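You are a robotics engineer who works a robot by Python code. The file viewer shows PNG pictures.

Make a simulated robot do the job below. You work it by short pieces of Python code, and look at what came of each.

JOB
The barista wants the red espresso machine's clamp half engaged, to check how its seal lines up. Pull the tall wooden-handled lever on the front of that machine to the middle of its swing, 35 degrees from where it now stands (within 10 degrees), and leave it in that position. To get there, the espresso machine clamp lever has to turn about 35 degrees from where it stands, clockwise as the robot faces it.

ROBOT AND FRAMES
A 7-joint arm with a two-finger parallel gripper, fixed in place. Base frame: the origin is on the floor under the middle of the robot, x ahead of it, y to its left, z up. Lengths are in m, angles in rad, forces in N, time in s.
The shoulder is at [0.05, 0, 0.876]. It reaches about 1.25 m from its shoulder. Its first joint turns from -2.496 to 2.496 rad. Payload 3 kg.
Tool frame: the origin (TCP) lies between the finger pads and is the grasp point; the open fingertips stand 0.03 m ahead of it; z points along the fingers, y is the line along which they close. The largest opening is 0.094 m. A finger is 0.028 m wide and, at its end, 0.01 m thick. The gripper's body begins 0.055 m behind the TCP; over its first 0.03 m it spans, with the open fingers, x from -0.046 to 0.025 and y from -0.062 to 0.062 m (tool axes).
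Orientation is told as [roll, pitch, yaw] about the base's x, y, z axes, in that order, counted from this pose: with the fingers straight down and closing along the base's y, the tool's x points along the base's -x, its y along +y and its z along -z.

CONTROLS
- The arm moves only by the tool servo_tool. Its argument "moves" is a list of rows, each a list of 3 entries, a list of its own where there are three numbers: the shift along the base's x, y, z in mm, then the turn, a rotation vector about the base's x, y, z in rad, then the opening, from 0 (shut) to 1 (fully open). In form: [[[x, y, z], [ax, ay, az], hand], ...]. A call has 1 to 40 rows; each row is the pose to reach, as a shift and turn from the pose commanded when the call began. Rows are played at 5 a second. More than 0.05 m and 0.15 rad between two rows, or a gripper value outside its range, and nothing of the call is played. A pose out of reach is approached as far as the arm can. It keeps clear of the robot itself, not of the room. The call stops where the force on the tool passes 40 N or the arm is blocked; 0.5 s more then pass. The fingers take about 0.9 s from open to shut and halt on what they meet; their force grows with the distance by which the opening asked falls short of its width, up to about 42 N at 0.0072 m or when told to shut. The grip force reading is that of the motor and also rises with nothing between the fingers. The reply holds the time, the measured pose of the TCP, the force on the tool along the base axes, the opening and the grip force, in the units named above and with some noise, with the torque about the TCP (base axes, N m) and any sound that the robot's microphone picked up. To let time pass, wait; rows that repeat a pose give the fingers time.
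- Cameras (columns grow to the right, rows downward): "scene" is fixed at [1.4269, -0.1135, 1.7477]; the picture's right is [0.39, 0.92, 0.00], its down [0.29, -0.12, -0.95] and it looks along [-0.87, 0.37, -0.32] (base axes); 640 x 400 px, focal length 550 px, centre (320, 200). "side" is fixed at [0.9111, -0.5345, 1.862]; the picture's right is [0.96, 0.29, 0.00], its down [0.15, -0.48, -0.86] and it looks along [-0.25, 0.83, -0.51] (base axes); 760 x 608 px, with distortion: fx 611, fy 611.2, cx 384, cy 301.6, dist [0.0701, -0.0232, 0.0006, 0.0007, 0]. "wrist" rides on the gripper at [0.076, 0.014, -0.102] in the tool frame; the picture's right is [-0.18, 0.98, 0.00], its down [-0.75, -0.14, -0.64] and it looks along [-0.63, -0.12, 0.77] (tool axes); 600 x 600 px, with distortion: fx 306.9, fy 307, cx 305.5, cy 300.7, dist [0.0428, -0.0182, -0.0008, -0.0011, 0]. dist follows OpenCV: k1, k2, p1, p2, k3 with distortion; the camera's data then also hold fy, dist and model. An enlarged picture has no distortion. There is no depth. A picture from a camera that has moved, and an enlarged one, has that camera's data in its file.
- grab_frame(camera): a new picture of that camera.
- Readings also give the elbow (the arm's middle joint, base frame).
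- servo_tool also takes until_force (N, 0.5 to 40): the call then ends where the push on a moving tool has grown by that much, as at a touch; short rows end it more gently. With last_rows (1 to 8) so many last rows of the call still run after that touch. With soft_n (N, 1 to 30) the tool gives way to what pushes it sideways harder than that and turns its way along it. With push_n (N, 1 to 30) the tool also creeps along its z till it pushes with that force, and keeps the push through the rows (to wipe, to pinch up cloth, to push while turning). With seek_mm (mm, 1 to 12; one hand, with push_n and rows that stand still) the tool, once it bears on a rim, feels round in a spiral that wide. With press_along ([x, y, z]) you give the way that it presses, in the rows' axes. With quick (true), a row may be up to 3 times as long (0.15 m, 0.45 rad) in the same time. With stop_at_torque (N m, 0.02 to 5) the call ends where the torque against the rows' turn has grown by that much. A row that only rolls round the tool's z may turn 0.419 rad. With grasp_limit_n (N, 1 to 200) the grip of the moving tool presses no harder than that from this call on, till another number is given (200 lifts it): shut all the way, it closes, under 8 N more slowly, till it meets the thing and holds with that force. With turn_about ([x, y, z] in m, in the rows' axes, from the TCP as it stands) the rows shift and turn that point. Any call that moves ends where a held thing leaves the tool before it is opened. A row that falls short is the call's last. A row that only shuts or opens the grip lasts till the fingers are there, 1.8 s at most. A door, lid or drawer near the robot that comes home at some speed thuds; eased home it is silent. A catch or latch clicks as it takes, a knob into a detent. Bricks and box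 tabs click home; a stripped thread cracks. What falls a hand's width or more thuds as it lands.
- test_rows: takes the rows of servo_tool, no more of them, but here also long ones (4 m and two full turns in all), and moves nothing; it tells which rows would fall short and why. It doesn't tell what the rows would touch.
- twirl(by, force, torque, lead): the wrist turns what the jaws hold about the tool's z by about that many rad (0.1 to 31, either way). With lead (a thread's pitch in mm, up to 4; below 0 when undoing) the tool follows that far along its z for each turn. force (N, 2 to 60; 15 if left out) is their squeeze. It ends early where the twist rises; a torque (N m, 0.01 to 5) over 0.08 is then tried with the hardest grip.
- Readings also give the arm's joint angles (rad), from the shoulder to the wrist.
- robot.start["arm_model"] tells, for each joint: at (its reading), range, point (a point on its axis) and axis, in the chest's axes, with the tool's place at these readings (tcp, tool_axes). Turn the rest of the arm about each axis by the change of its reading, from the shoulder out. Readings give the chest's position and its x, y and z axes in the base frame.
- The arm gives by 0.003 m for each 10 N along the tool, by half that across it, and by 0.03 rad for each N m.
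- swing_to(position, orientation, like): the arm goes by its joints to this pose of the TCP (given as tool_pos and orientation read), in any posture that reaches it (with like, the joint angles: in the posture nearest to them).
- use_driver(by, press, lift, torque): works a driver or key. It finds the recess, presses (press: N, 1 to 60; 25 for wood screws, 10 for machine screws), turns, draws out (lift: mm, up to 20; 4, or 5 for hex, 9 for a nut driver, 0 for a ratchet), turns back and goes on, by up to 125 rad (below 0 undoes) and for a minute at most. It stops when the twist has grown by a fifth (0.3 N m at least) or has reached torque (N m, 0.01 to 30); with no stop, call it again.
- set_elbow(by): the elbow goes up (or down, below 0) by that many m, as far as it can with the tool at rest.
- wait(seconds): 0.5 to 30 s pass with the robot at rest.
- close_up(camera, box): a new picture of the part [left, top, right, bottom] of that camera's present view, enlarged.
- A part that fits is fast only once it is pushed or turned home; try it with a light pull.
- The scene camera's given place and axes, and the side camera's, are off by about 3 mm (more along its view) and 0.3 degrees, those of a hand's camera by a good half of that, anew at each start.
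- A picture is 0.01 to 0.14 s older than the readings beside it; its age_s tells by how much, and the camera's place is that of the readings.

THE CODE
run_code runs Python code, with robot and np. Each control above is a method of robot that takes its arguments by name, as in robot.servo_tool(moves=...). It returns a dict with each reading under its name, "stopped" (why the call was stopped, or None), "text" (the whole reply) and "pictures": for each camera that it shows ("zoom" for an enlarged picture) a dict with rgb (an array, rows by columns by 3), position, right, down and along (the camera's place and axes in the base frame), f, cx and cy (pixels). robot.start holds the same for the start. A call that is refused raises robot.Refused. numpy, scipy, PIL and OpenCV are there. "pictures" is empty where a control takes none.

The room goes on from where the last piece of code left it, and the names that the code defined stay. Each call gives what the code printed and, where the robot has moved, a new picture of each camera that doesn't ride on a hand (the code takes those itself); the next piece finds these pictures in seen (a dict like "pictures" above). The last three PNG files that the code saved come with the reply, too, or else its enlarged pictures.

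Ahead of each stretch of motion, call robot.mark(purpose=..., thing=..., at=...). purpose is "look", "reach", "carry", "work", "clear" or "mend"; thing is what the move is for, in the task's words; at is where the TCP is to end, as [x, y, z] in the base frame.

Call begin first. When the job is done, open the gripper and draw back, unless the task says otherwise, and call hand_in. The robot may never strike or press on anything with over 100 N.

Request:
begin()

```text
The code runs in /workdir/runs/start0.
time_s: 0.0
tool_pos: [0.5696, -0.0746, 1.1878]
orientation: [-0.001, 0.001, 0.0]
contact_force: [0.2, -0.2, 0.1]
torque: [0.01, 0.01, -0.02]
width: 0.0939
grasp_force: 0.0
joint angles: [0.115, 0.079, 0.019, 0.346, -0.037, 0.51, -0.122]
elbow: [0.3126, -0.0437, 1.502]
chest position: [0.0011, 0.0006, 0.9612]
chest axes: [[1.0, 0.0, -0.0001], [0.0, 1.0, 0.0], [0.0001, 0.0, 1.0]]
at 0 s; pictures: scene, side
```

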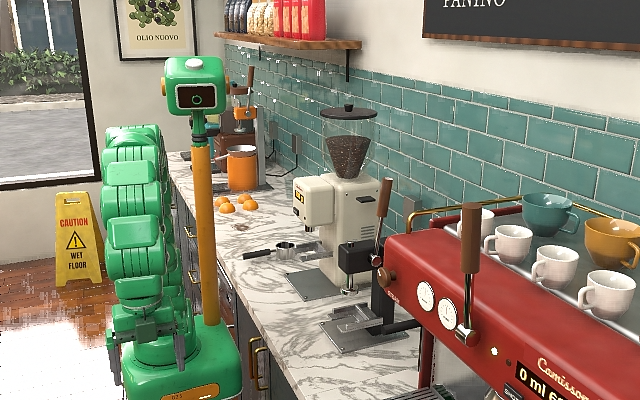

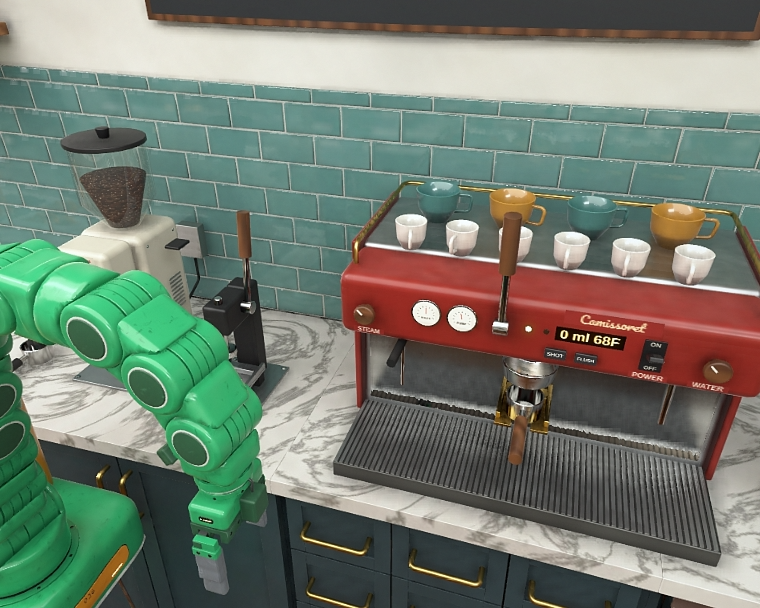

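```python
import json
from PIL import Image
s=robot.start
print(s.keys())
print(s['arm_model'])
for k,v in s['pictures'].items():
    print(k,{a:b for a,b in v.items() if a!='rgb'})
z1=robot.close_up(camera='scene',box=[400,190,560,360])
z2=robot.close_up(camera='side',box=[440,200,580,350])
Image.fromarray(z1['pictures']['zoom']['rgb']).save('z1.png')
Image.fromarray(z2['pictures']['zoom']['rgb']).save('z2.png')
for z in (z1,z2):
    print({a:b for a,b in z['pictures']['zoom'].items() if a!='rgb'}, z['pictures']['zoom']['rgb'].shape)
w=robot.grab_frame(camera='wrist')
Image.fromarray(w['pictures']['wrist']['rgb']).save('w.png')
```

```text
dict_keys(['stopped', 'text', 'time_s', 'tool_pos', 'orientation', 'contact_force', 'torque', 'width', 'grasp_force', 'joint angles', 'elbow', 'chest position', 'chest axes', 'pictures', 'arm_model'])
{'at': [0.11537, 0.07802, 0.0185, 0.34488, -0.03595, 0.50929, -0.12235], 'range': [[-2.46091, 2.46091], [-0.41888, 0.64577], [-0.62832, 0.62832], [-0.29671, 0.64577], [-2.86234, 2.86234], [-0.68068, 0.68068], [-3.00197, 3.00197]], 'point': [[0.0499, 0.0, -0.0848], [0.0689, -0.0022, 0.1626], [0.1064, -0.0081, 0.3218], [0.311, -0.0416, 0.5434], [0.3921, -0.0516, 0.5398], [0.5693, -0.0734, 0.4225], [0.5693, -0.0734, 0.3625]], 'axis': [[0.0001, 0.0, -1.0], [0.3453, 2.9801, 0.0001], [1.9326, -0.2239, -0.4636], [0.4941, 3.9668, 0.1436], [0.9916, -0.122, -0.043], [0.3662, 2.9776, -0.0001], [0.0, 0.0, -1.0]], 'slides': [False, False, False, False, False, False, False], 'tcp': [0.5693, -0.0734, 0.2275], 'tool_axes': [[-1.0, 0.0, 0.0], [0.0, 1.0, 0.0], [0.0, 0.0, -1.0]]}
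scene {'position': array([ 1.4269, -0.1135,  1.7477]), 'right': array([0.3859, 0.9226, 0.    ]), 'down': array([ 0.2942, -0.123 , -0.9478]), 'along': array([-0.8744,  0.3657, -0.3189]), 'f': 549.5, 'cx': 320.0, 'cy': 200.0, 'age_s': 0.027}
wrist {'position': array([ 0.4927, -0.0592,  1.2907]), 'right': array([ 0.1839,  0.9829, -0.0014]), 'down': array([ 0.7541, -0.1402,  0.6416]), 'along': array([ 0.6305, -0.119 , -0.767 ]), 'f': 306.9, 'cx': 305.5, 'cy': 300.7, 'fy': 307.0, 'dist': array([ 0.0428, -0.0182, -0.0008, -0.0011,  0.    ]), 'model': 'radial', 'age_s': 0.035}
side {'position': array([ 0.9111, -0.5345,  1.862 ]), 'right': array([0.9566, 0.2913, 0.    ]), 'down': array([ 0.1471, -0.4831, -0.8631]), 'along': array([-0.2514,  0.8257, -0.505 ]), 'f': 611.0, 'cx': 384.0, 'cy': 301.6, 'fy': 611.2, 'dist': array([ 0.0701, -0.0232,  0.0006,  0.0007,  0.    ]), 'model': 'radial', 'age_s': 0.022}
{'position': array([ 1.4269, -0.1135,  1.7477]), 'right': array([0.3859, 0.9226, 0.    ]), 'down': array([ 0.2942, -0.123 , -0.9478]), 'along': array([-0.8744,  0.3657, -0.3189]), 'f': 1292.9, 'cx': -56.5, 'cy': 23.5, 'age_s': 0.027} (400, 640, 3)
{'position': array([ 0.9111, -0.5345,  1.862 ]), 'right': array([0.9566, 0.2913, 0.    ]), 'down': array([ 0.1471, -0.4831, -0.8631]), 'along': array([-0.2514,  0.8257, -0.505 ]), 'f': 2478.2, 'cx': -127.9, 'cy': 410.8, 'age_s': 0.022} (607, 760, 3)
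at 0 s; pictures: z1.png, z2.png, w.png
```

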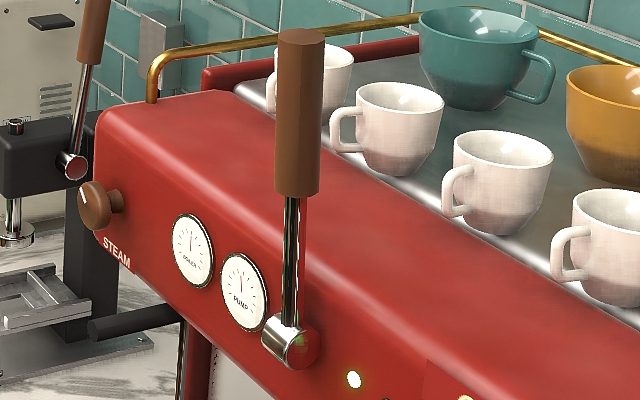

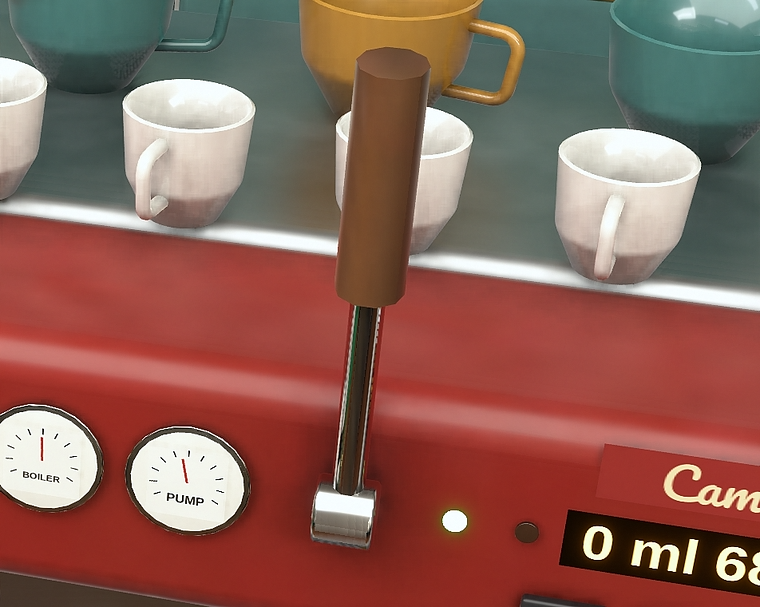

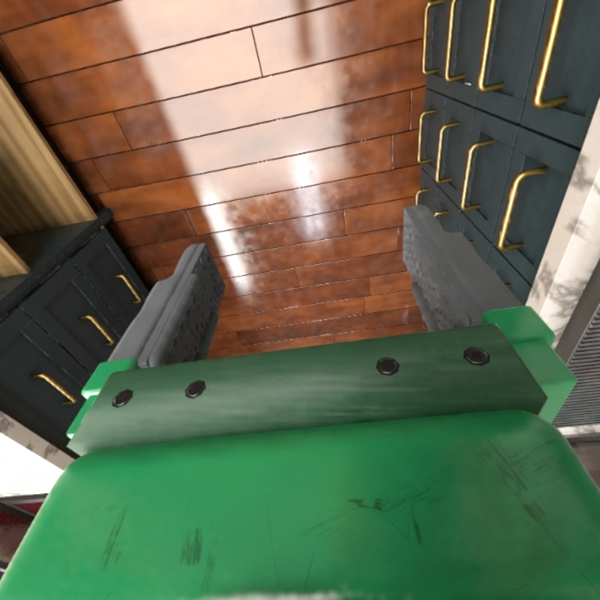

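```python
def ray(p,u,v):
    if 'dist' in p:
        import cv2
        K=np.array([[p['f'],0,p['cx']],[0,p.get('fy',p['f']),p['cy']],[0,0,1]])
        x,y=cv2.undistortPoints(np.array([[[u,v]]],float),K,np.array(p['dist']))[0,0]
    else:
        x,y=(u-p['cx'])/p['f'],(v-p['cy'])/p['f']
    d=x*np.array(p['right'])+y*np.array(p['down'])+np.array(p['along'])
    return np.array(p['position']),d/np.linalg.norm(d)
def tri(*rays):
    A=np.zeros((3,3));b=np.zeros(3)
    for o,d in rays:
        M=np.eye(3)-np.outer(d,d);A+=M;b+=M@o
    X=np.linalg.solve(A,b)
    return X,[np.linalg.norm(np.cross(X-o,d)) for o,d in rays]
def proj(p,X):
    d=np.array(X)-p['position']
    x,y=d@p['right']/(d@p['along']),d@p['down']/(d@p['along'])
    if 'dist' in p:
        k1,k2,p1,p2,k3=p['dist'];r2=x*x+y*y;k=1+k1*r2+k2*r2*r2+k3*r2**3
        x,y=x*k+2*p1*x*y+p2*(r2+2*x*x),y*k+p1*(r2+2*y*y)+2*p2*x*y
    return np.array([p['cx']+p['f']*x,p['cy']+p.get('fy',p['f'])*y])
A=z1['pictures']['zoom'];B=z2['pictures']['zoom']
for n,a,b in [('top',(301,36),(394,62)),('hbot',(297,191),(371,291)),('hub',(290,341),(343,516)),('boiler',(193,251),(42,457)),('pump',(244,292),(188,480)),('led',(354,379),(454,521))]:
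    print(n,tri(ray(A,*a),ray(B,*b)))
c1=robot.close_up(camera='scene',box=[430,305,510,365])['pictures']['zoom']
c2=robot.close_up(camera='side',box=[460,290,545,360])['pictures']['zoom']
c3=robot.close_up(camera='side',box=[320,160,760,580])['pictures']['zoom']
for n,c in (('c1',c1),('c2',c2),('c3',c3)): Image.fromarray(c['rgb']).save(n+'.png')
```

```text
top (array([0.84523856, 0.35843294, 1.50068481]), [np.float64(0.002551895164019274), np.float64(0.002551895164019322)])
hbot (array([0.84609844, 0.36579592, 1.39941141]), [np.float64(0.0027940036318379042), np.float64(0.002794003631837909)])
hub (array([0.84456611, 0.37262123, 1.28939848]), [np.float64(0.0014335149027820857), np.float64(0.0014335149027819365)])
boiler (array([0.70953237, 0.38795533, 1.28454114]), [np.float64(0.002554395113366535), np.float64(0.00255439511336646)])
pump (array([0.77551749, 0.38645457, 1.28570171]), [np.float64(0.0022532841797496396), np.float64(0.002253284179749798)])
led (array([0.89016155, 0.38684709, 1.28609922]), [np.float64(0.001903016491025475), np.float64(0.0019030164910253274)])
at 0 s; pictures: c1.png, c2.png, c3.png
```

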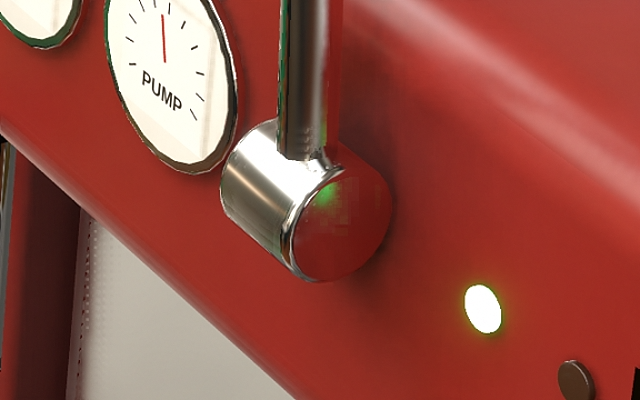

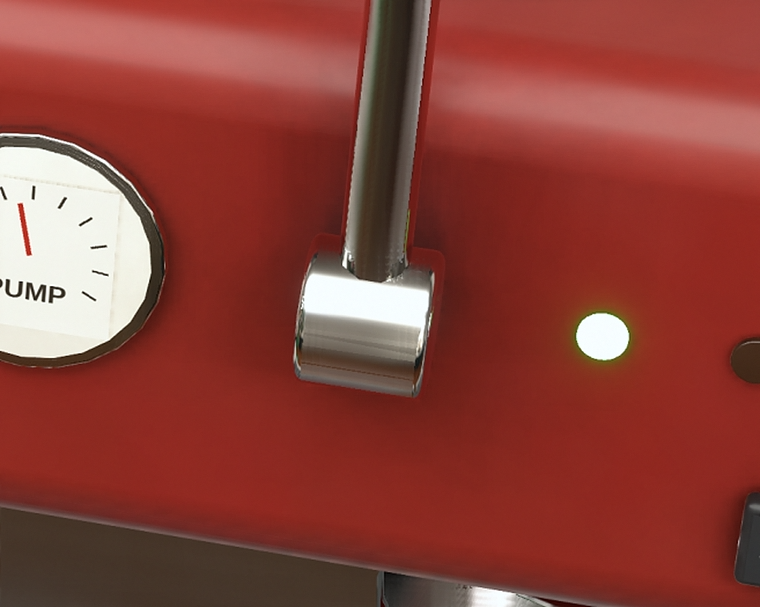

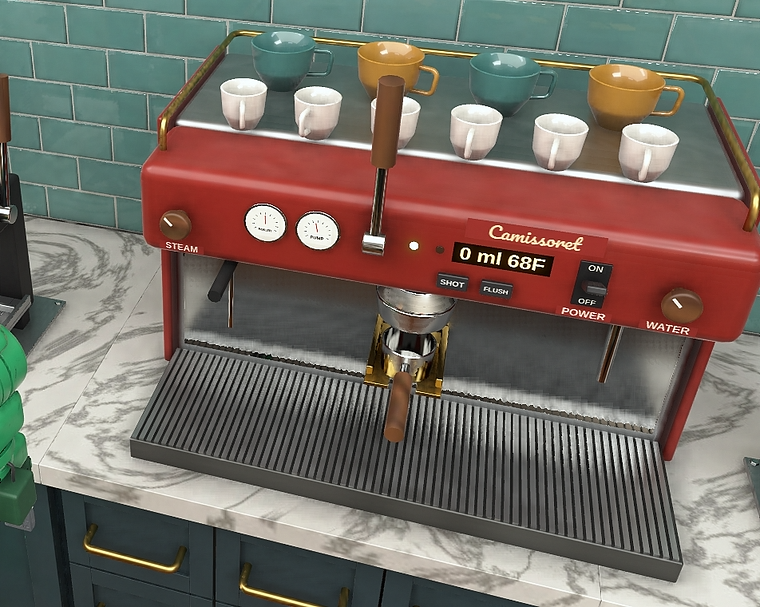

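```python
from scipy.spatial.transform import Rotation as R
S=s['pictures']['scene'];D=s['pictures']['side']
for n,a,b in [('tamper top',(388,179),(243,212)),('grinder knob',(349,106),(102,130)),('steam knob',(382,277),(362,314)),('cup1 rim',(478,213),(411,220)),('cup2 rim',(514,231),(462,226)),('cup3',(557,252),(516,232)),('rail foot',(409,233),(356,262))]:
    print(n,tri(ray(S,*a),ray(D,*b)))
def onx(r,x):
    o,d=r;return o+d*(x-o[0])/d[0]
print('cap',onx(ray(c1,342,223),0.859), 'hub mid', tri(ray(c1,308,201),ray(c2,369,316)))
t1=robot.close_up(camera='scene',box=[440,195,505,280])['pictures']['zoom']
t2=robot.close_up(camera='side',box=[470,200,550,290])['pictures']['zoom']
Image.fromarray(t1['rgb']).save('t1.png');Image.fromarray(t2['rgb']).save('t2.png')
R0=np.array([[-1,0,0],[0,1,0],[0,0,-1.]])
H=np.array([0.845,0.3725,1.289]);top=np.array([0.845,0.3584,1.5007])
u=(top-H)/np.linalg.norm(top-H);lean=np.arctan2(-u[1],u[2]);print(np.degrees(lean))
p0=np.array(s['tool_pos'])
G=H+0.17*u
for a in (0,15,30,45,60):
  for yaw in (0,20):
    Rg=R.from_rotvec([lean,0,0])*R.from_rotvec([0,0,np.radians(yaw)])*R.from_rotvec([0,-np.radians(90-a),0])
    z=Rg.apply([0,0,-1])
    Rt=R.from_rotvec([np.radians(35),0,0])
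    E=H+Rt.apply(G-H)
    rows=[[list((G-0.08*z-p0)*1000),list(Rg.as_rotvec()),1],[list((G-p0)*1000),list(Rg.as_rotvec()),1],[list((E-p0)*1000),list((Rt*Rg).as_rotvec()),1],[list((E-0.1*Rt.apply(z)-p0)*1000),list((Rt*Rg).as_rotvec()),1]]
    r=robot.test_rows(moves=rows);print(a,yaw,r['text'])
```

```text
tamper top (array([0.25863541, 0.56313544, 1.35673905]), [np.float64(0.003304528812812978), np.float64(0.003304528812812937)])
grinder knob (array([-0.1102037 ,  0.62740465,  1.48420386]), [np.float64(0.0030607724299824644), np.float64(0.0030607724299822462)])
steam knob (array([0.59568466, 0.36403682, 1.27533678]), [np.float64(0.0032192558706772355), np.float64(0.0032192558706772454)])
cup1 rim (array([0.6383824 , 0.54189158, 1.39442346]), [np.float64(0.0025756498664896163), np.float64(0.002575649866490105)])
cup2 rim (array([0.73923327, 0.53951456, 1.39530812]), [np.float64(0.0025426437542005456), np.float64(0.0025426437542003318)])
cup3 (array([0.84061888, 0.53530352, 1.39775158]), [np.float64(0.0022971104443805413), np.float64(0.002297110444380637)])
rail foot (array([0.55809798, 0.44271911, 1.33901029]), [np.float64(0.0024985695701674705), np.float64(0.002498569570167596)])
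cap [0.859      0.37198413 1.29041583] hub mid (array([0.84551293, 0.37387474, 1.29016492]), [np.float64(0.002241256419939493), np.float64(0.00224125641993928)])
3.8104821719227857
0 0 every row is in reach
0 20 every row is in reach
15 0 every row is in reach
15 20 every row is in reach
30 0 would fall short: row 2 (row 2: the arm can't take that pose from this posture; short by 0.05 m and 0.0 rad; another posture of the arm reaches the last pose)
30 20 every row is in reach
45 0 would fall short: row 1, 2, 3 (row 1: joint 6 at its end (1 is at the shoulder); short by 0.133 m and 0.192 rad; another posture of the arm reaches the last pose)
45 20 would fall short: row 1, 2, 3 (row 1: joint 6 at its end (1 is at the shoulder); short by 0.103 m and 0.157 rad; another posture of the arm reaches the last pose)
60 0 would fall short: row 1, 2, 3, 4 (row 1: joint 6 at its end (1 is at the shoulder); short by 0.262 m and 0.244 rad; no clear posture reaches the last pose from here; it does with the tool turned by [0.227, -0.087, 0.105] rad about the base axes)
60 20 would fall short: row 1, 2, 3, 4 (row 1: joint 6 at its end (1 is at the shoulder); short by 0.246 m and 0.262 rad; no clear posture reaches the last pose from here; it does with the tool turned by [0.209, -0.017, 0.157] rad about the base axes)
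at 0 s; pictures: scene, side, t1.png, t2.png
```

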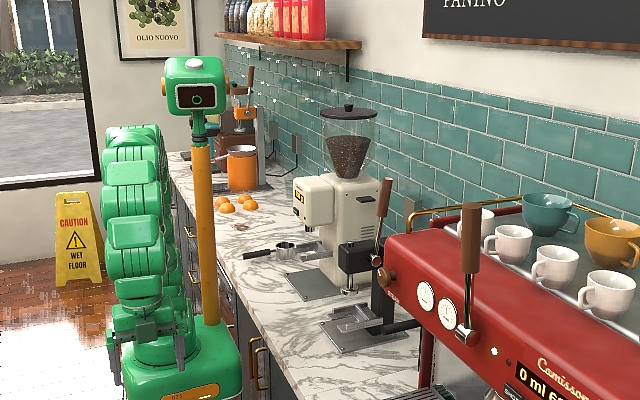

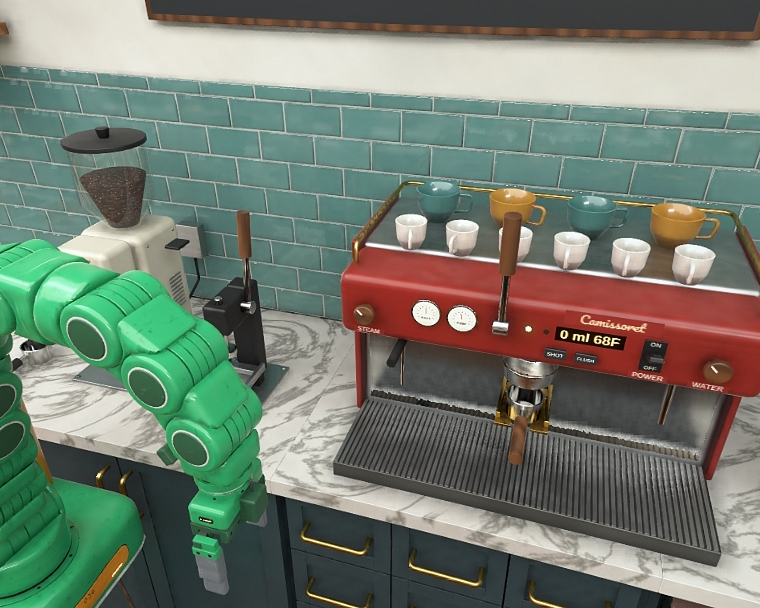

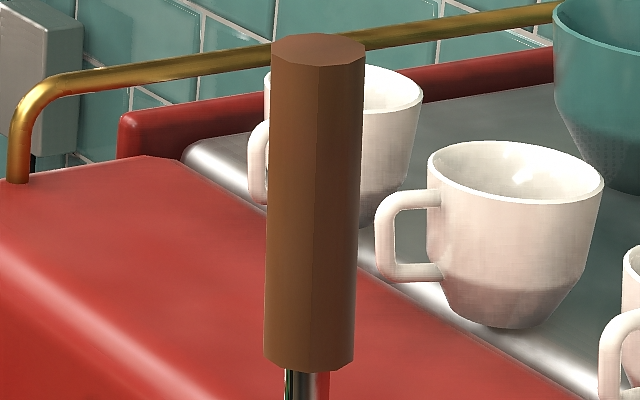

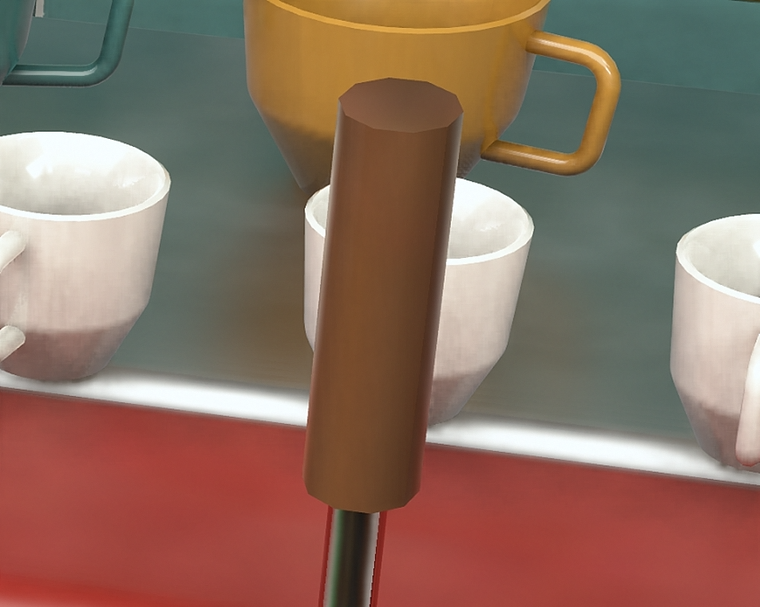

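```python
print(tri(ray(t1,318,49),ray(t2,402,104)), tri(ray(t1,309,353),ray(t2,362,482)))
am=s['arm_model'];q0=np.array(am['at']);chest=np.array(s['chest position'])
PT=np.array(am['point']);AX=np.array(am['axis']);rng=np.array(am['range'])
def fk(q):
    Rm=np.eye(3);t=np.zeros(3);pts=[]
    for i in range(7):
        pts.append(Rm@PT[i]+t+chest)
        Ri=R.from_rotvec(AX[i]*(q[i]-q0[i])).as_matrix()
        t=t+Rm@(PT[i]-Ri@PT[i]);Rm=Rm@Ri
    return Rm@np.array(am['tcp'])+t+chest,Rm,np.array(pts)
def ik(q,p,Rg):
    q=q.copy()
    for it in range(60):
        P,Rm,_=fk(q)
        e=np.r_[p-P,R.from_matrix(Rg.as_matrix()@Rm.T).as_rotvec()]
        if np.linalg.norm(e)<1e-5:break
        J=np.zeros((6,7))
        for i in range(7):
            d=q.copy();d[i]+=1e-5;P2,R2,_=fk(d)
            J[:,i]=np.r_[P2-P,R.from_matrix(R2@Rm.T).as_rotvec()]/1e-5
        q=np.clip(q+J.T@np.linalg.solve(J@J.T+1e-4*np.eye(6),e),rng[:,0],rng[:,1])
    return q,np.linalg.norm(e)
np.set_printoptions(precision=4,suppress=True,linewidth=160)
H=np.array([0.8453,0.373,1.290]);top=np.array([0.8453,0.3586,1.5007])
u=(top-H)/np.linalg.norm(top-H);lean=np.arctan2(-u[1],u[2]);print(np.degrees(lean))
G=H+0.172*u
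for a,yaw in((10,25),(15,25),(15,30),(20,25)):
    Rg=R.from_rotvec([lean,0,0])*R.from_rotvec([0,0,np.radians(yaw)])*R.from_rotvec([0,-np.radians(90-a),0])
    z=Rg.apply([0,0,-1]);Pre=G-0.09*z
    C=Pre-0.10*z
    q=q0.copy();print(a,yaw)
    for t in np.linspace(0,1,21)[1:]:
        p=(1-t)**2*p0+2*t*(1-t)*C+t*t*Pre
        q,e=ik(q,p,R.from_rotvec(Rg.as_rotvec()*(1-(1-t)**2)))
        if round(t*20)%5==0:print(' ',p,q,round(e,4),fk(q)[2][5])
    q,e=ik(q,G,Rg);print(' G',q,e,fk(q)[2][3:6].ravel(),'cam',G+Rg.apply(R0@np.array([.076,.014,-.102])))
    for ang in (10,20,35):
        Rt=R.from_rotvec([np.radians(ang),0,0]);q,e=ik(q,H+Rt.apply(G-H),Rt*Rg)
    print(' E',q,e,fk(q)[2][3:6].ravel())
```

```text
(array([0.84522382, 0.35864919, 1.50041963]), [np.float64(0.002476475574196758), np.float64(0.0024764755741970906)]) (array([0.84555739, 0.36576439, 1.40063465]), [np.float64(0.002404037967283444), np.float64(0.002404037967283325)])
3.9097211064066575
10 25
  [0.6216 0.0833 1.3187] [-0.0963  0.0134  0.022   0.3455  0.1104  0.3704 -0.0803] 0.0 [0.5133 0.0467 1.4767]
  [0.6715 0.2021 1.4102] [-0.2436  0.0223 -0.0057  0.3115  0.1871  0.2562 -0.0702] 0.0 [0.5129 0.1377 1.5035]
  [0.7193 0.282  1.4621] [-0.3065  0.0643 -0.0341  0.253   0.2167  0.2013 -0.06  ] 0.0 [0.5468 0.203  1.5072]
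  [0.765  0.3228 1.4746] [-0.2944  0.1142 -0.0657  0.1822  0.2082  0.213   0.0023] 0.0 [0.5909 0.2396 1.5029]
 G [-0.4083  0.2129 -0.0048  0.043   0.0388  0.3018  0.0415] 0.06462632847408598 [0.4126 0.1582 1.3775 0.4668 0.1824 1.4337 0.6556 0.2705 1.4807] cam [0.7364 0.3299 1.4022]
 E [-0.8243  0.1539  0.4473  0.1115  0.4006  0.1629 -0.5113] 2.5933110852724986e-06 [0.4068 0.0801 1.3513 0.4845 0.0793 1.3768 0.6713 0.1805 1.3992]
15 25
  [0.6229 0.0834 1.3253] [-0.0946  0.017   0.017   0.3314  0.1109  0.398  -0.0755] 0.0 [0.5206 0.0482 1.4875]
  [0.6735 0.2024 1.4202] [-0.231   0.0273 -0.0151  0.2865  0.1896  0.306  -0.0529] 0.0 [0.5213 0.1394 1.5245]
  [0.7214 0.2822 1.4726] [-0.2831  0.0702 -0.0472  0.2212  0.2181  0.264  -0.0272] 0.0 [0.5533 0.204  1.533 ]
  [0.7665 0.323  1.4823] [-0.2759  0.1238 -0.0728  0.1448  0.2013  0.2811  0.0338] 0.0 [0.5958 0.2402 1.5273]
 G [-0.4159  0.2245 -0.0008  0.0094  0.037   0.3641  0.0421] 0.06946533325244188 [0.4201 0.1624 1.3643 0.469  0.1841 1.4262 0.6526 0.27   1.4936] cam [0.7323 0.3273 1.4122]
 E [-0.5957  0.1667  0.3162  0.1547  0.5186  0.1644 -0.4072] 2.4216057185864556e-07 [0.4136 0.0562 1.3822 0.4915 0.0615 1.4065 0.6746 0.1713 1.4131]
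15 30
  [0.6259 0.0777 1.3249] [-0.095   0.0197  0.0422  0.3287  0.1016  0.4015 -0.125 ] 0.0 [0.5253 0.0363 1.4867]
  [0.6781 0.1936 1.4196] [-0.2514  0.0307  0.04    0.2847  0.1796  0.3096 -0.1605] 0.0 [0.5303 0.1195 1.523 ]
  [0.7261 0.2732 1.4719] [-0.3438  0.0738  0.037   0.2216  0.2221  0.2672 -0.2034] 0.0 [0.5648 0.1811 1.5314]
  [0.77   0.3163 1.4819] [-0.3671  0.1272  0.0229  0.1483  0.2323  0.2826 -0.1794] 0.0 [0.6069 0.2189 1.5258]
 G [-0.8182  0.3779  0.3569 -0.2967 -0.0251  0.6807 -0.5422] 1.2654930000052746 [0.4595 0.182  1.1415 0.4666 0.1601 1.22   0.5907 0.1266 1.3906] cam [0.7359 0.3176 1.4115]
 E [-0.5817  0.1769  0.3459  0.1637  0.8009  0.1802 -0.7331] 3.261292616501004e-07 [0.4235 0.0424 1.3643 0.5032 0.0454 1.3821 0.6822 0.16   1.404 ]
20 25
  [0.6247 0.0838 1.3317] [-0.0933  0.0217  0.0123  0.3165  0.1115  0.4258 -0.0705] 0.0 [0.5286 0.0501 1.498 ]
  [0.6763 0.203  1.4301] [-0.22    0.0354 -0.0224  0.2582  0.1907  0.3569 -0.0356] 0.0 [0.5311 0.1418 1.5449]
  [0.7243 0.2829 1.4828] [-0.2645  0.0817 -0.0551  0.1818  0.2153  0.3309  0.0035] 0.0 [0.5617 0.206  1.5581]
  [0.7687 0.3235 1.4899] [-0.2622  0.1441 -0.0752  0.0899  0.1896  0.3617  0.0654] 0.0 [0.6026 0.2417 1.5511]
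 G [-0.4038  0.1353 -0.0049  0.1738  0.0573  0.2632  0.025 ] 0.04463364291002501 [0.3501 0.1296 1.4572 0.417  0.1588 1.4942 0.6101 0.2489 1.4796] cam [0.729  0.325  1.4225]
 E [-0.5741  0.3272  0.2292 -0.155   0.3653  0.4299  0.2288] 1.5658515559083158e-06 [0.4806 0.1377 1.2215 0.5162 0.1256 1.2941 0.6792 0.1628 1.4271]
at 0 s; pictures: none, as the robot has not moved
```

```python
from scipy.optimize import least_squares
def ik(q,p,Rg):
    def f(x):
        P,Rm,_=fk(x)
        return np.r_[p-P,0.3*R.from_matrix(Rg.as_matrix()@Rm.T).as_rotvec(),0.003*(x-q)]
    r=least_squares(f,np.clip(q,rng[:,0]+1e-6,rng[:,1]-1e-6),bounds=(rng[:,0],rng[:,1]))
    return r.x,np.linalg.norm(r.fun[:6])
G=H+0.17*u
for a,yaw in((0,25),(0,35),(5,30),(10,25),(10,35)):
    Rg=R.from_rotvec([lean,0,0])*R.from_rotvec([0,0,np.radians(yaw)])*R.from_rotvec([0,-np.radians(90-a),0])
    z=Rg.apply([0,0,-1]);Pre=G-0.09*z
    C=Pre-0.10*z
    q=q0.copy();print(a,yaw)
    for t in np.linspace(0,1,11)[1:]:
        p=(1-t)**2*p0+2*t*(1-t)*C+t*t*Pre
        q,e=ik(q,p,R.from_rotvec(Rg.as_rotvec()*(1-(1-t)**2)))
    print(' Pre',q,round(e,4))
    q,e=ik(q,G,Rg);print(' G',q,round(e,4),fk(q)[2][3:6].ravel(),'cam',G+Rg.apply(R0@np.array([.076,.014,-.102])))
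    print(' margin',[round(ik(q,G+k*np.array([.75,.33,.55]),Rg)[1],4) for k in (.01,.02,.03,.04,.05)])
    for ang in (10,20,35):
        Rt=R.from_rotvec([np.radians(ang),0,0]);q,e=ik(q,H+Rt.apply(G-H),Rt*Rg)
    print(' E',q,round(e,4),fk(q)[2][3:6].ravel())
```

```text
0 25
 Pre [-0.3795  0.1123 -0.0095  0.2345  0.1847  0.0902 -0.0967] 0.0
 G [-0.4344  0.2305  0.0074  0.036   0.0166  0.2355  0.0383] 0.0 [0.4227 0.1671 1.3574 0.4783 0.1916 1.4122 0.6686 0.2792 1.454 ] cam [0.7469 0.3362 1.3817]
 margin [np.float64(0.0061), np.float64(0.0156), np.float64(0.0251), np.float64(0.0345), np.float64(0.044)]
 E [ 0.1261  0.1676 -0.2801  0.158   0.6144  0.0171  0.5315] 0.0001 [0.4029 0.0957 1.3907 0.4761 0.1217 1.4163 0.6686 0.2022 1.3705]
0 35
 Pre [-0.839   0.0855  0.4138  0.1746  0.115   0.1689 -0.8364] 0.0
 G [-0.4326  0.2572  0.0741 -0.0063  0.3822  0.2817 -0.3035] 0.0011 [0.4517 0.1411 1.3235 0.5067 0.1532 1.3828 0.6846 0.2496 1.4513] cam [0.7537 0.3197 1.3806]
 margin [np.float64(0.0103), np.float64(0.0196), np.float64(0.029), np.float64(0.0384), np.float64(0.0478)]
 E [-0.6482  0.376   0.2934 -0.175   0.5982  0.2907  0.0737] 0.0 [0.4827 0.1425 1.1525 0.5232 0.1297 1.2224 0.6856 0.1792 1.352 ]
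5 30
 Pre [-0.5244  0.1109  0.1453  0.2087  0.1808  0.1584 -0.382 ] 0.0
 G [-0.4153  0.2505  0.0284 -0.0121  0.1842  0.3099 -0.1008] 0.0052 [0.4422 0.1551 1.3334 0.4924 0.1722 1.3957 0.6728 0.2619 1.4666] cam [0.7446 0.3241 1.3901]
 margin [np.float64(0.0145), np.float64(0.0238), np.float64(0.0332), np.float64(0.0425), np.float64(0.0519)]
 E [-0.579   0.3748  0.2274 -0.196   0.4037  0.3435  0.2618] 0.0 [0.4879 0.146  1.1614 0.5203 0.1368 1.2359 0.6771 0.18   1.3745]
10 25
 Pre [-0.3018  0.1141 -0.0616  0.1845  0.201   0.2104  0.0002] 0.0
 G [-0.4301  0.2442  0.0072 -0.0135  0.0274  0.3408  0.0344] 0.0132 [0.4317 0.1695 1.3412 0.479  0.1898 1.4049 0.661  0.2737 1.4789] cam [0.7364 0.33   1.4002]
 margin [np.float64(0.0224), np.float64(0.0316), np.float64(0.0408), np.float64(0.05), np.float64(0.0593)]
 E [-0.5657  0.3618  0.2018 -0.1948  0.2888  0.3879  0.3367] 0.0 [0.4859 0.1523 1.1806 0.5156 0.144  1.2564 0.6713 0.1818 1.3977]
10 35
 Pre [-0.5261  0.1192  0.1746  0.1726  0.2484  0.2394 -0.4898] 0.0
 G [-0.3969  0.2465  0.0437 -0.0101  0.3077  0.3433 -0.2056] 0.0166 [0.4453 0.1393 1.3378 0.4965 0.153  1.4001 0.6739 0.2455 1.475 ] cam [0.7442 0.3117 1.3989]
 margin [np.float64(0.0257), np.float64(0.0349), np.float64(0.044), np.float64(0.0532), np.float64(0.0624)]
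 E [-0.5572  0.3628  0.2533 -0.1687  0.6114  0.3554  0.0924] 0.0 [0.4912 0.1224 1.1739 0.5296 0.1097 1.245  0.688  0.1592 1.3795]
at 0 s; pictures: none, as the robot has not moved
```

```python
def pose(a,yaw): return R.from_rotvec([lean,0,0])*R.from_rotvec([0,0,np.radians(yaw)])*R.from_rotvec([0,-np.radians(90-a),0])
G=H+0.168*u
for a,yaw in((0,25),(5,25),(10,25),(10,30),(15,25)):
    Rg=pose(a,yaw);z=Rg.apply([0,0,-1])
    rows=[[list((G-0.09*z-p0)*1000),list(Rg.as_rotvec()),1]]+[[list((G+k*np.array([.75,.33,.55])-p0)*1000),list(Rg.as_rotvec()),1] for k in np.arange(0,.13,.01)]
    print(a,yaw,robot.test_rows(moves=rows)['text'])
```

```text
0 25 would fall short: row 13, 14 (row 13: the arm can't take that pose from this posture; short by 0.003 m and 0.0 rad; no clear posture reaches the last pose from here; it does with the tool turned by [0.227, -0.471, -0.035] rad about the base axes)
5 25 would fall short: row 12, 13, 14 (row 12: the arm can't take that pose from this posture; short by 0.005 m and 0.0 rad; no clear posture reaches the last pose from here; it does with the tool turned by [0.227, -0.471, -0.035] rad about the base axes)
10 25 would fall short: row 11, 12, 13, 14 (row 11: the arm can't take that pose from this posture; short by 0.01 m and 0.0 rad; no clear posture reaches the last pose from here)
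10 30 would fall short: row 11, 12, 13, 14 (row 11: the arm can't take that pose from this posture; short by 0.01 m and 0.0 rad; no clear posture reaches the last pose from here)
15 25 would fall short: row 9, 10, 11, 12, 13, 14 (row 9: the arm can't take that pose from this posture; short by 0.005 m and 0.0 rad; no clear posture reaches the last pose from here)
at 0 s; pictures: scene, side
```

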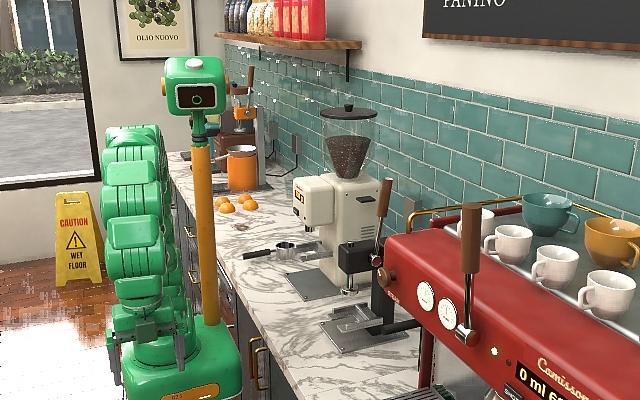

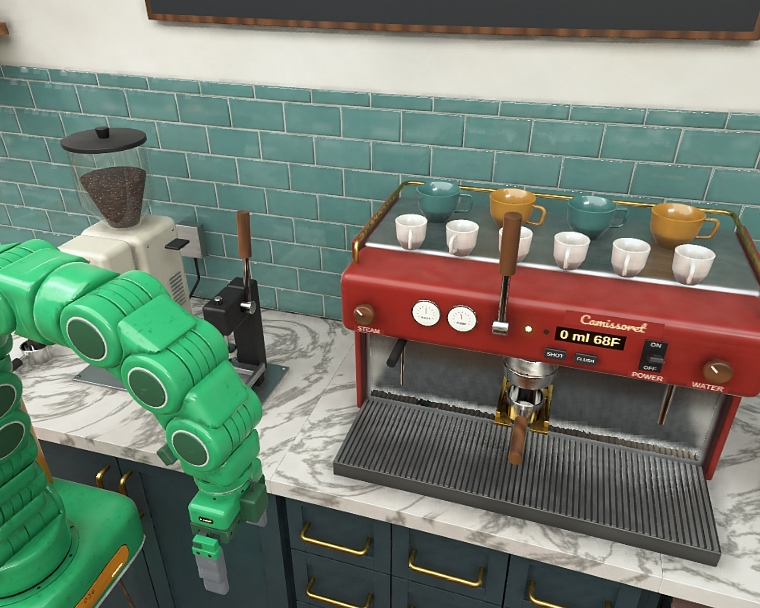

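```python
G=H+0.168*u
Rg=pose(10,25);z=Rg.apply([0,0,-1]);Pre=G-0.085*z;C=Pre-0.12*z
tt=np.linspace(0,1,400)[:,None]
cur=(1-tt)**2*p0+2*tt*(1-tt)*C+tt**2*Pre
L=np.r_[0,np.cumsum(np.linalg.norm(np.diff(cur,axis=0),axis=1))]
N=19;rows=[]
for k in range(1,N+1):
    x=k/N;e=3*x*x-2*x**3
    p=np.array([np.interp(e*L[-1],L,cur[:,i]) for i in range(3)])
    rows.append([[float(v) for v in (p-p0)*1000],[float(v) for v in Rg.as_rotvec()*e],1.0])
print(L[-1],max(np.linalg.norm(np.diff([r[0] for r in rows],axis=0),axis=1)),max(np.linalg.norm(np.diff([r[1] for r in rows],axis=0),axis=1)))
t=robot.test_rows(moves=rows)['text'];print(t)
if 'every row' in t:
    robot.mark(purpose='reach',thing='espresso machine clamp lever',at=[float(v) for v in G])
    r=robot.servo_tool(moves=rows);print(r['text'],Pre)
    w=robot.grab_frame(camera='wrist')['pictures']['wrist']
    from PIL import ImageDraw
    im=Image.fromarray(w['rgb']);d=ImageDraw.Draw(im)
    for X in (G,top,H,H+0.11*u):
        a,b=proj(w,X);print(a,b);d.ellipse([a-2,b-2,a+2,b+2],fill='cyan')
    im.save('w.png')
```

```text
0.5451403038183871 42.99583550815975 0.11573965972824705
every row is in reach
time_s: 4.3
tool_pos: [0.7688, 0.3269, 1.4716]
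orientation: [0.41, -1.413, 0.032]
contact_force: [0.7, 0.9, -0.9]
torque: [-0.01, 0.01, -0.01]
width: 0.0939
grasp_force: 0.1
joint angles: [-0.41, 0.098, -0.002, 0.311, 0.204, 0.061, -0.14]
elbow: [0.3102, 0.1123, 1.5042]
joints allow a turn about the tool's z of: [3.665, -3.665]
chest position: [0.0011, 0.0007, 0.9612]
chest axes: [[1.0, 0.0, -0.0001], [0.0, 1.0, -0.0001], [0.0001, 0.0001, 1.0]] [0.7694 0.3252 1.4699]
303.3196739655422 203.70252467659697
314.865434312879 266.1369843795696
221.7875707809892 -225.0133090465103
282.7983710970132 92.5940828800561
at 4 s; pictures: scene, side, w.png
```

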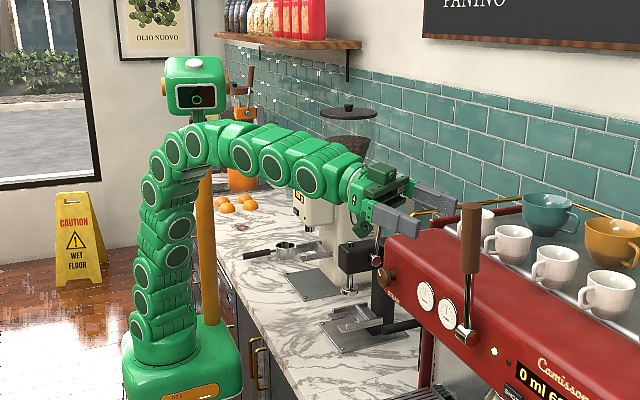

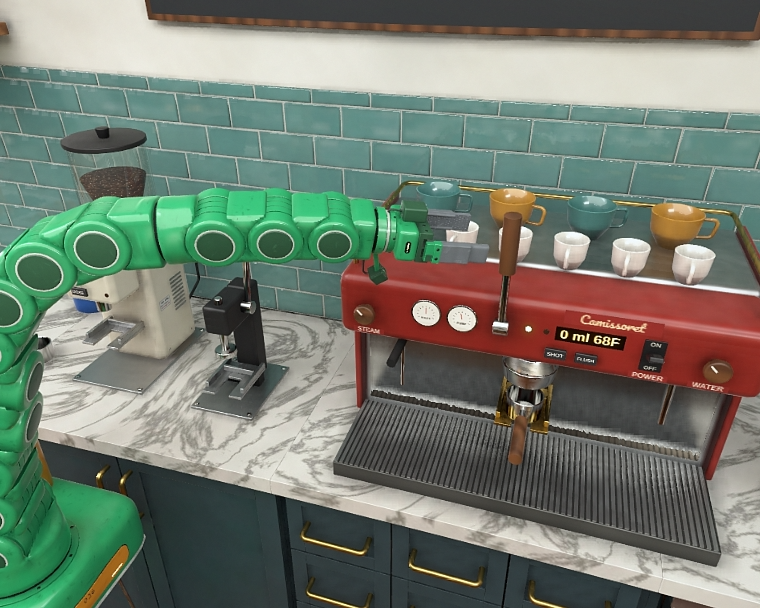

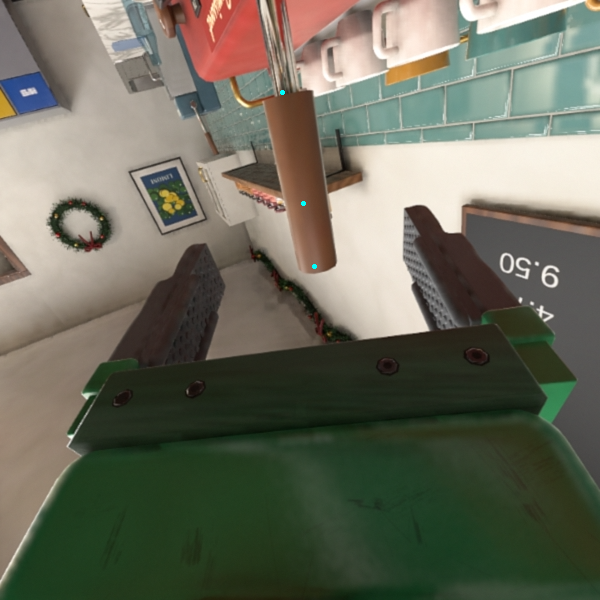

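```python
T3,e1=tri(ray(t1,318,49),ray(t2,402,104),ray(w,317,263),ray(w,317,263))
B3,e2=tri(ray(t1,309,353),ray(t2,362,482),ray(w,288,95),ray(w,288,95))
print(T3,e1,B3,e2)
dl=((T3-np.array([0.8452,0.3586,1.5004]))+(B3-np.array([0.8456,0.3658,1.4006])))/2;print(dl)
assert np.linalg.norm(dl)<0.006
H2=H+dl;G2=G+dl
N=6;rows=[]
for k in range(1,N+1):
    x=k/N;e=3*x*x-2*x**3
    rows.append([[float(v) for v in (G2-Pre)*e*1000],[0,0,0],1.0-0.3*e])
r=robot.servo_tool(moves=rows);print(r['text'],G2)
if not r['stopped'] and np.linalg.norm(r['contact_force'])<4:
    r=robot.servo_tool(moves=[[[0,0,0],[0,0,0],0.0]]);print(r['text'])
w2=robot.grab_frame(camera='wrist')['pictures']['wrist'];Image.fromarray(w2['rgb']).save('w.png')
Image.fromarray(robot.close_up(camera='side',box=[420,190,590,350])['pictures']['zoom']['rgb']).save('z2.png')
Image.fromarray(robot.close_up(camera='scene',box=[380,170,560,360])['pictures']['zoom']['rgb']).save('z1.png')
```

```text
[0.8446 0.3603 1.4993] [np.float64(0.0023569110731432403), np.float64(0.0028677027356688507), np.float64(0.0005133296083401607), np.float64(0.0005133296083401607)] [0.8449 0.3673 1.4007] [np.float64(0.0033103982198309134), np.float64(0.0016097193354647863), np.float64(0.0008792996859208409), np.float64(0.0008792996859208409)]
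[-0.0006  0.0016 -0.0005]
time_s: 6.1
tool_pos: [0.8436, 0.366, 1.4571]
orientation: [0.393, -1.409, 0.049]
contact_force: [0.7, -0.1, -0.7]
torque: [-0.01, -0.01, -0.01]
width: 0.0651
grasp_force: 0.2
joint angles: [-0.353, 0.178, -0.044, 0.222, 0.206, 0.099, -0.07]
elbow: [0.3849, 0.1533, 1.4653]
joints allow a turn about the tool's z of: [3.142, -3.142]
chest position: [0.0011, 0.0007, 0.9612]
chest axes: [[1.0, 0.0, -0.0001], [0.0, 1.0, -0.0001], [0.0001, 0.0001, 1.0]] [0.8447 0.3631 1.4571]
time_s: 6.9
tool_pos: [0.8448, 0.3633, 1.4568]
orientation: [0.399, -1.41, 0.043]
contact_force: [2.1, -3.7, -0.3]
mean force: [0.6, -1.5, 0.36]
torque: [-0.1, 0.17, 0.07]
width: 0.032
grasp_force: 42.0
joint angles: [-0.354, 0.178, -0.04, 0.222, 0.206, 0.099, -0.075]
elbow: [0.3835, 0.1522, 1.4656]
joints allow a turn about the tool's z of: [3.142, -3.142]
chest position: [0.0011, 0.0006, 0.9612]
chest axes: [[1.0, 0.0, -0.0001], [0.0, 1.0, 0.0], [0.0001, 0.0, 1.0]]
at 7 s; pictures: scene, side, w.png, z2.png, z1.png
```

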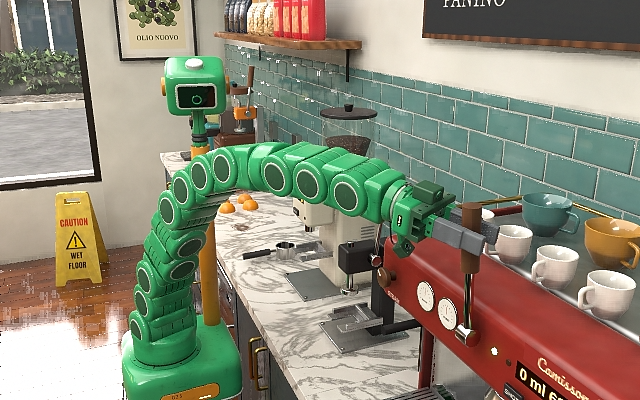

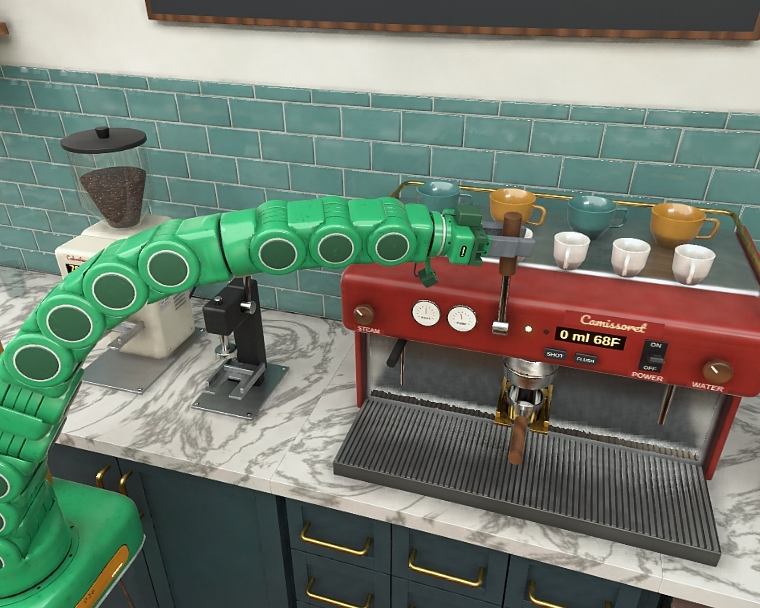

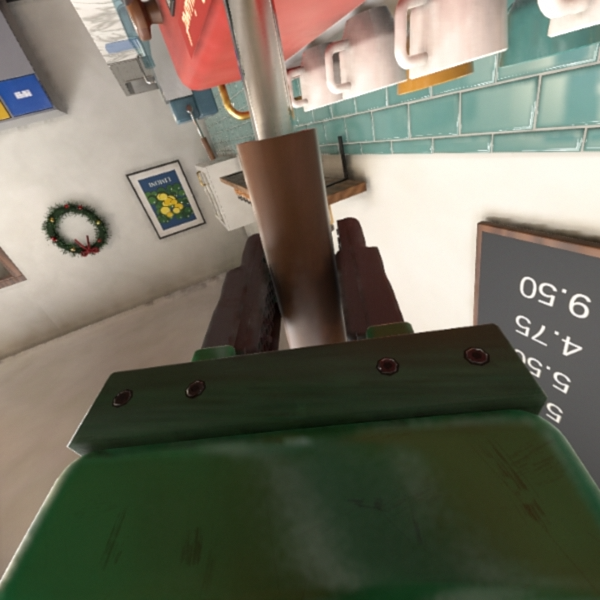

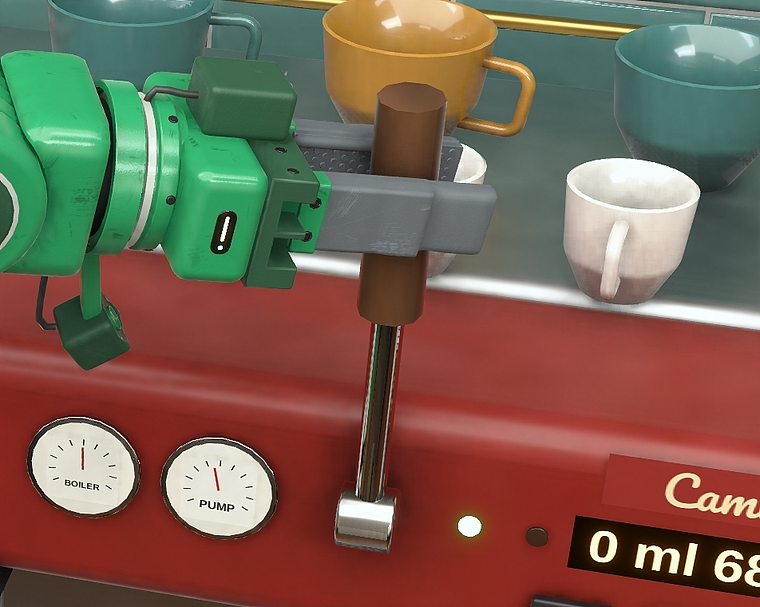

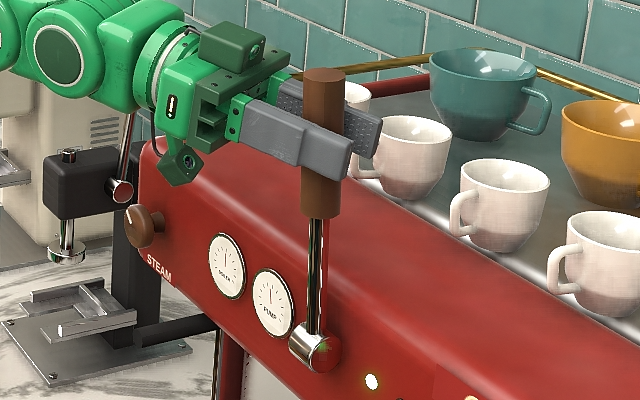

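```python
N=16;rows=[];ang=np.radians(35)
for k in range(1,N+1):
    x=k/N;e=3*x*x-2*x**3
    Rt=R.from_rotvec([ang*e,0,0]);p=H2+Rt.apply(G2-H2)
    rows.append([[float(v) for v in (p-G2)*1000],[float(ang*e),0,0],0.0])
E=p
t=robot.test_rows(moves=rows)['text'];print(t)
if 'every row' in t:
    robot.mark(purpose='work',thing='espresso machine clamp lever',at=[float(v) for v in E])
    r=robot.servo_tool(moves=rows);print(r['text'],E)
w2=robot.grab_frame(camera='wrist')['pictures']['wrist'];Image.fromarray(w2['rgb']).save('w.png')
def show(tag=''):
    out=[]
    for cam,box,n in(('side',[420,210,590,370],'z2'),('scene',[330,190,510,370],'z1')):
        c=robot.close_up(camera=cam,box=box)['pictures']['zoom'];out.append(c)
        im=Image.fromarray(c['rgb']);d=ImageDraw.Draw(im)
        for a_,col in((25,'yellow'),(35,'cyan'),(45,'yellow')):
            a,b=proj(c,H+R.from_rotvec([np.radians(a_),0,0]).apply(top-H));print(cam,a_,round(a),round(b));d.ellipse([a-2,b-2,a+2,b+2],fill=col)
        im.save(n+'.png')
    return out
cs=show()
```

```text
every row is in reach
time_s: 10.5
tool_pos: [0.844, 0.2705, 1.4216]
orientation: [1.793, -0.947, -1.302]
contact_force: [-3.5, -5.3, -1.0]
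torque: [-0.3, -0.3, -0.1]
width: 0.032
grasp_force: 41.8
joint angles: [-1.011, 0.073, 0.532, 0.276, -0.077, -0.063, -0.346]
elbow: [0.4029, 0.0179, 1.3805]
joints allow a turn about the tool's z of: [4.014, -5.236]
chest position: [0.001, 0.0006, 0.9612]
chest axes: [[1.0, 0.0, 0.0], [0.0, 1.0, 0.0001], [0.0, -0.0001, 1.0]] [0.8447 0.2691 1.4203]
side 25 378 176
side 35 362 261
side 45 346 355
scene 25 314 89
scene 35 268 128
scene 45 228 174
at 11 s; pictures: scene, side, w.png, z2.png, z1.png
```

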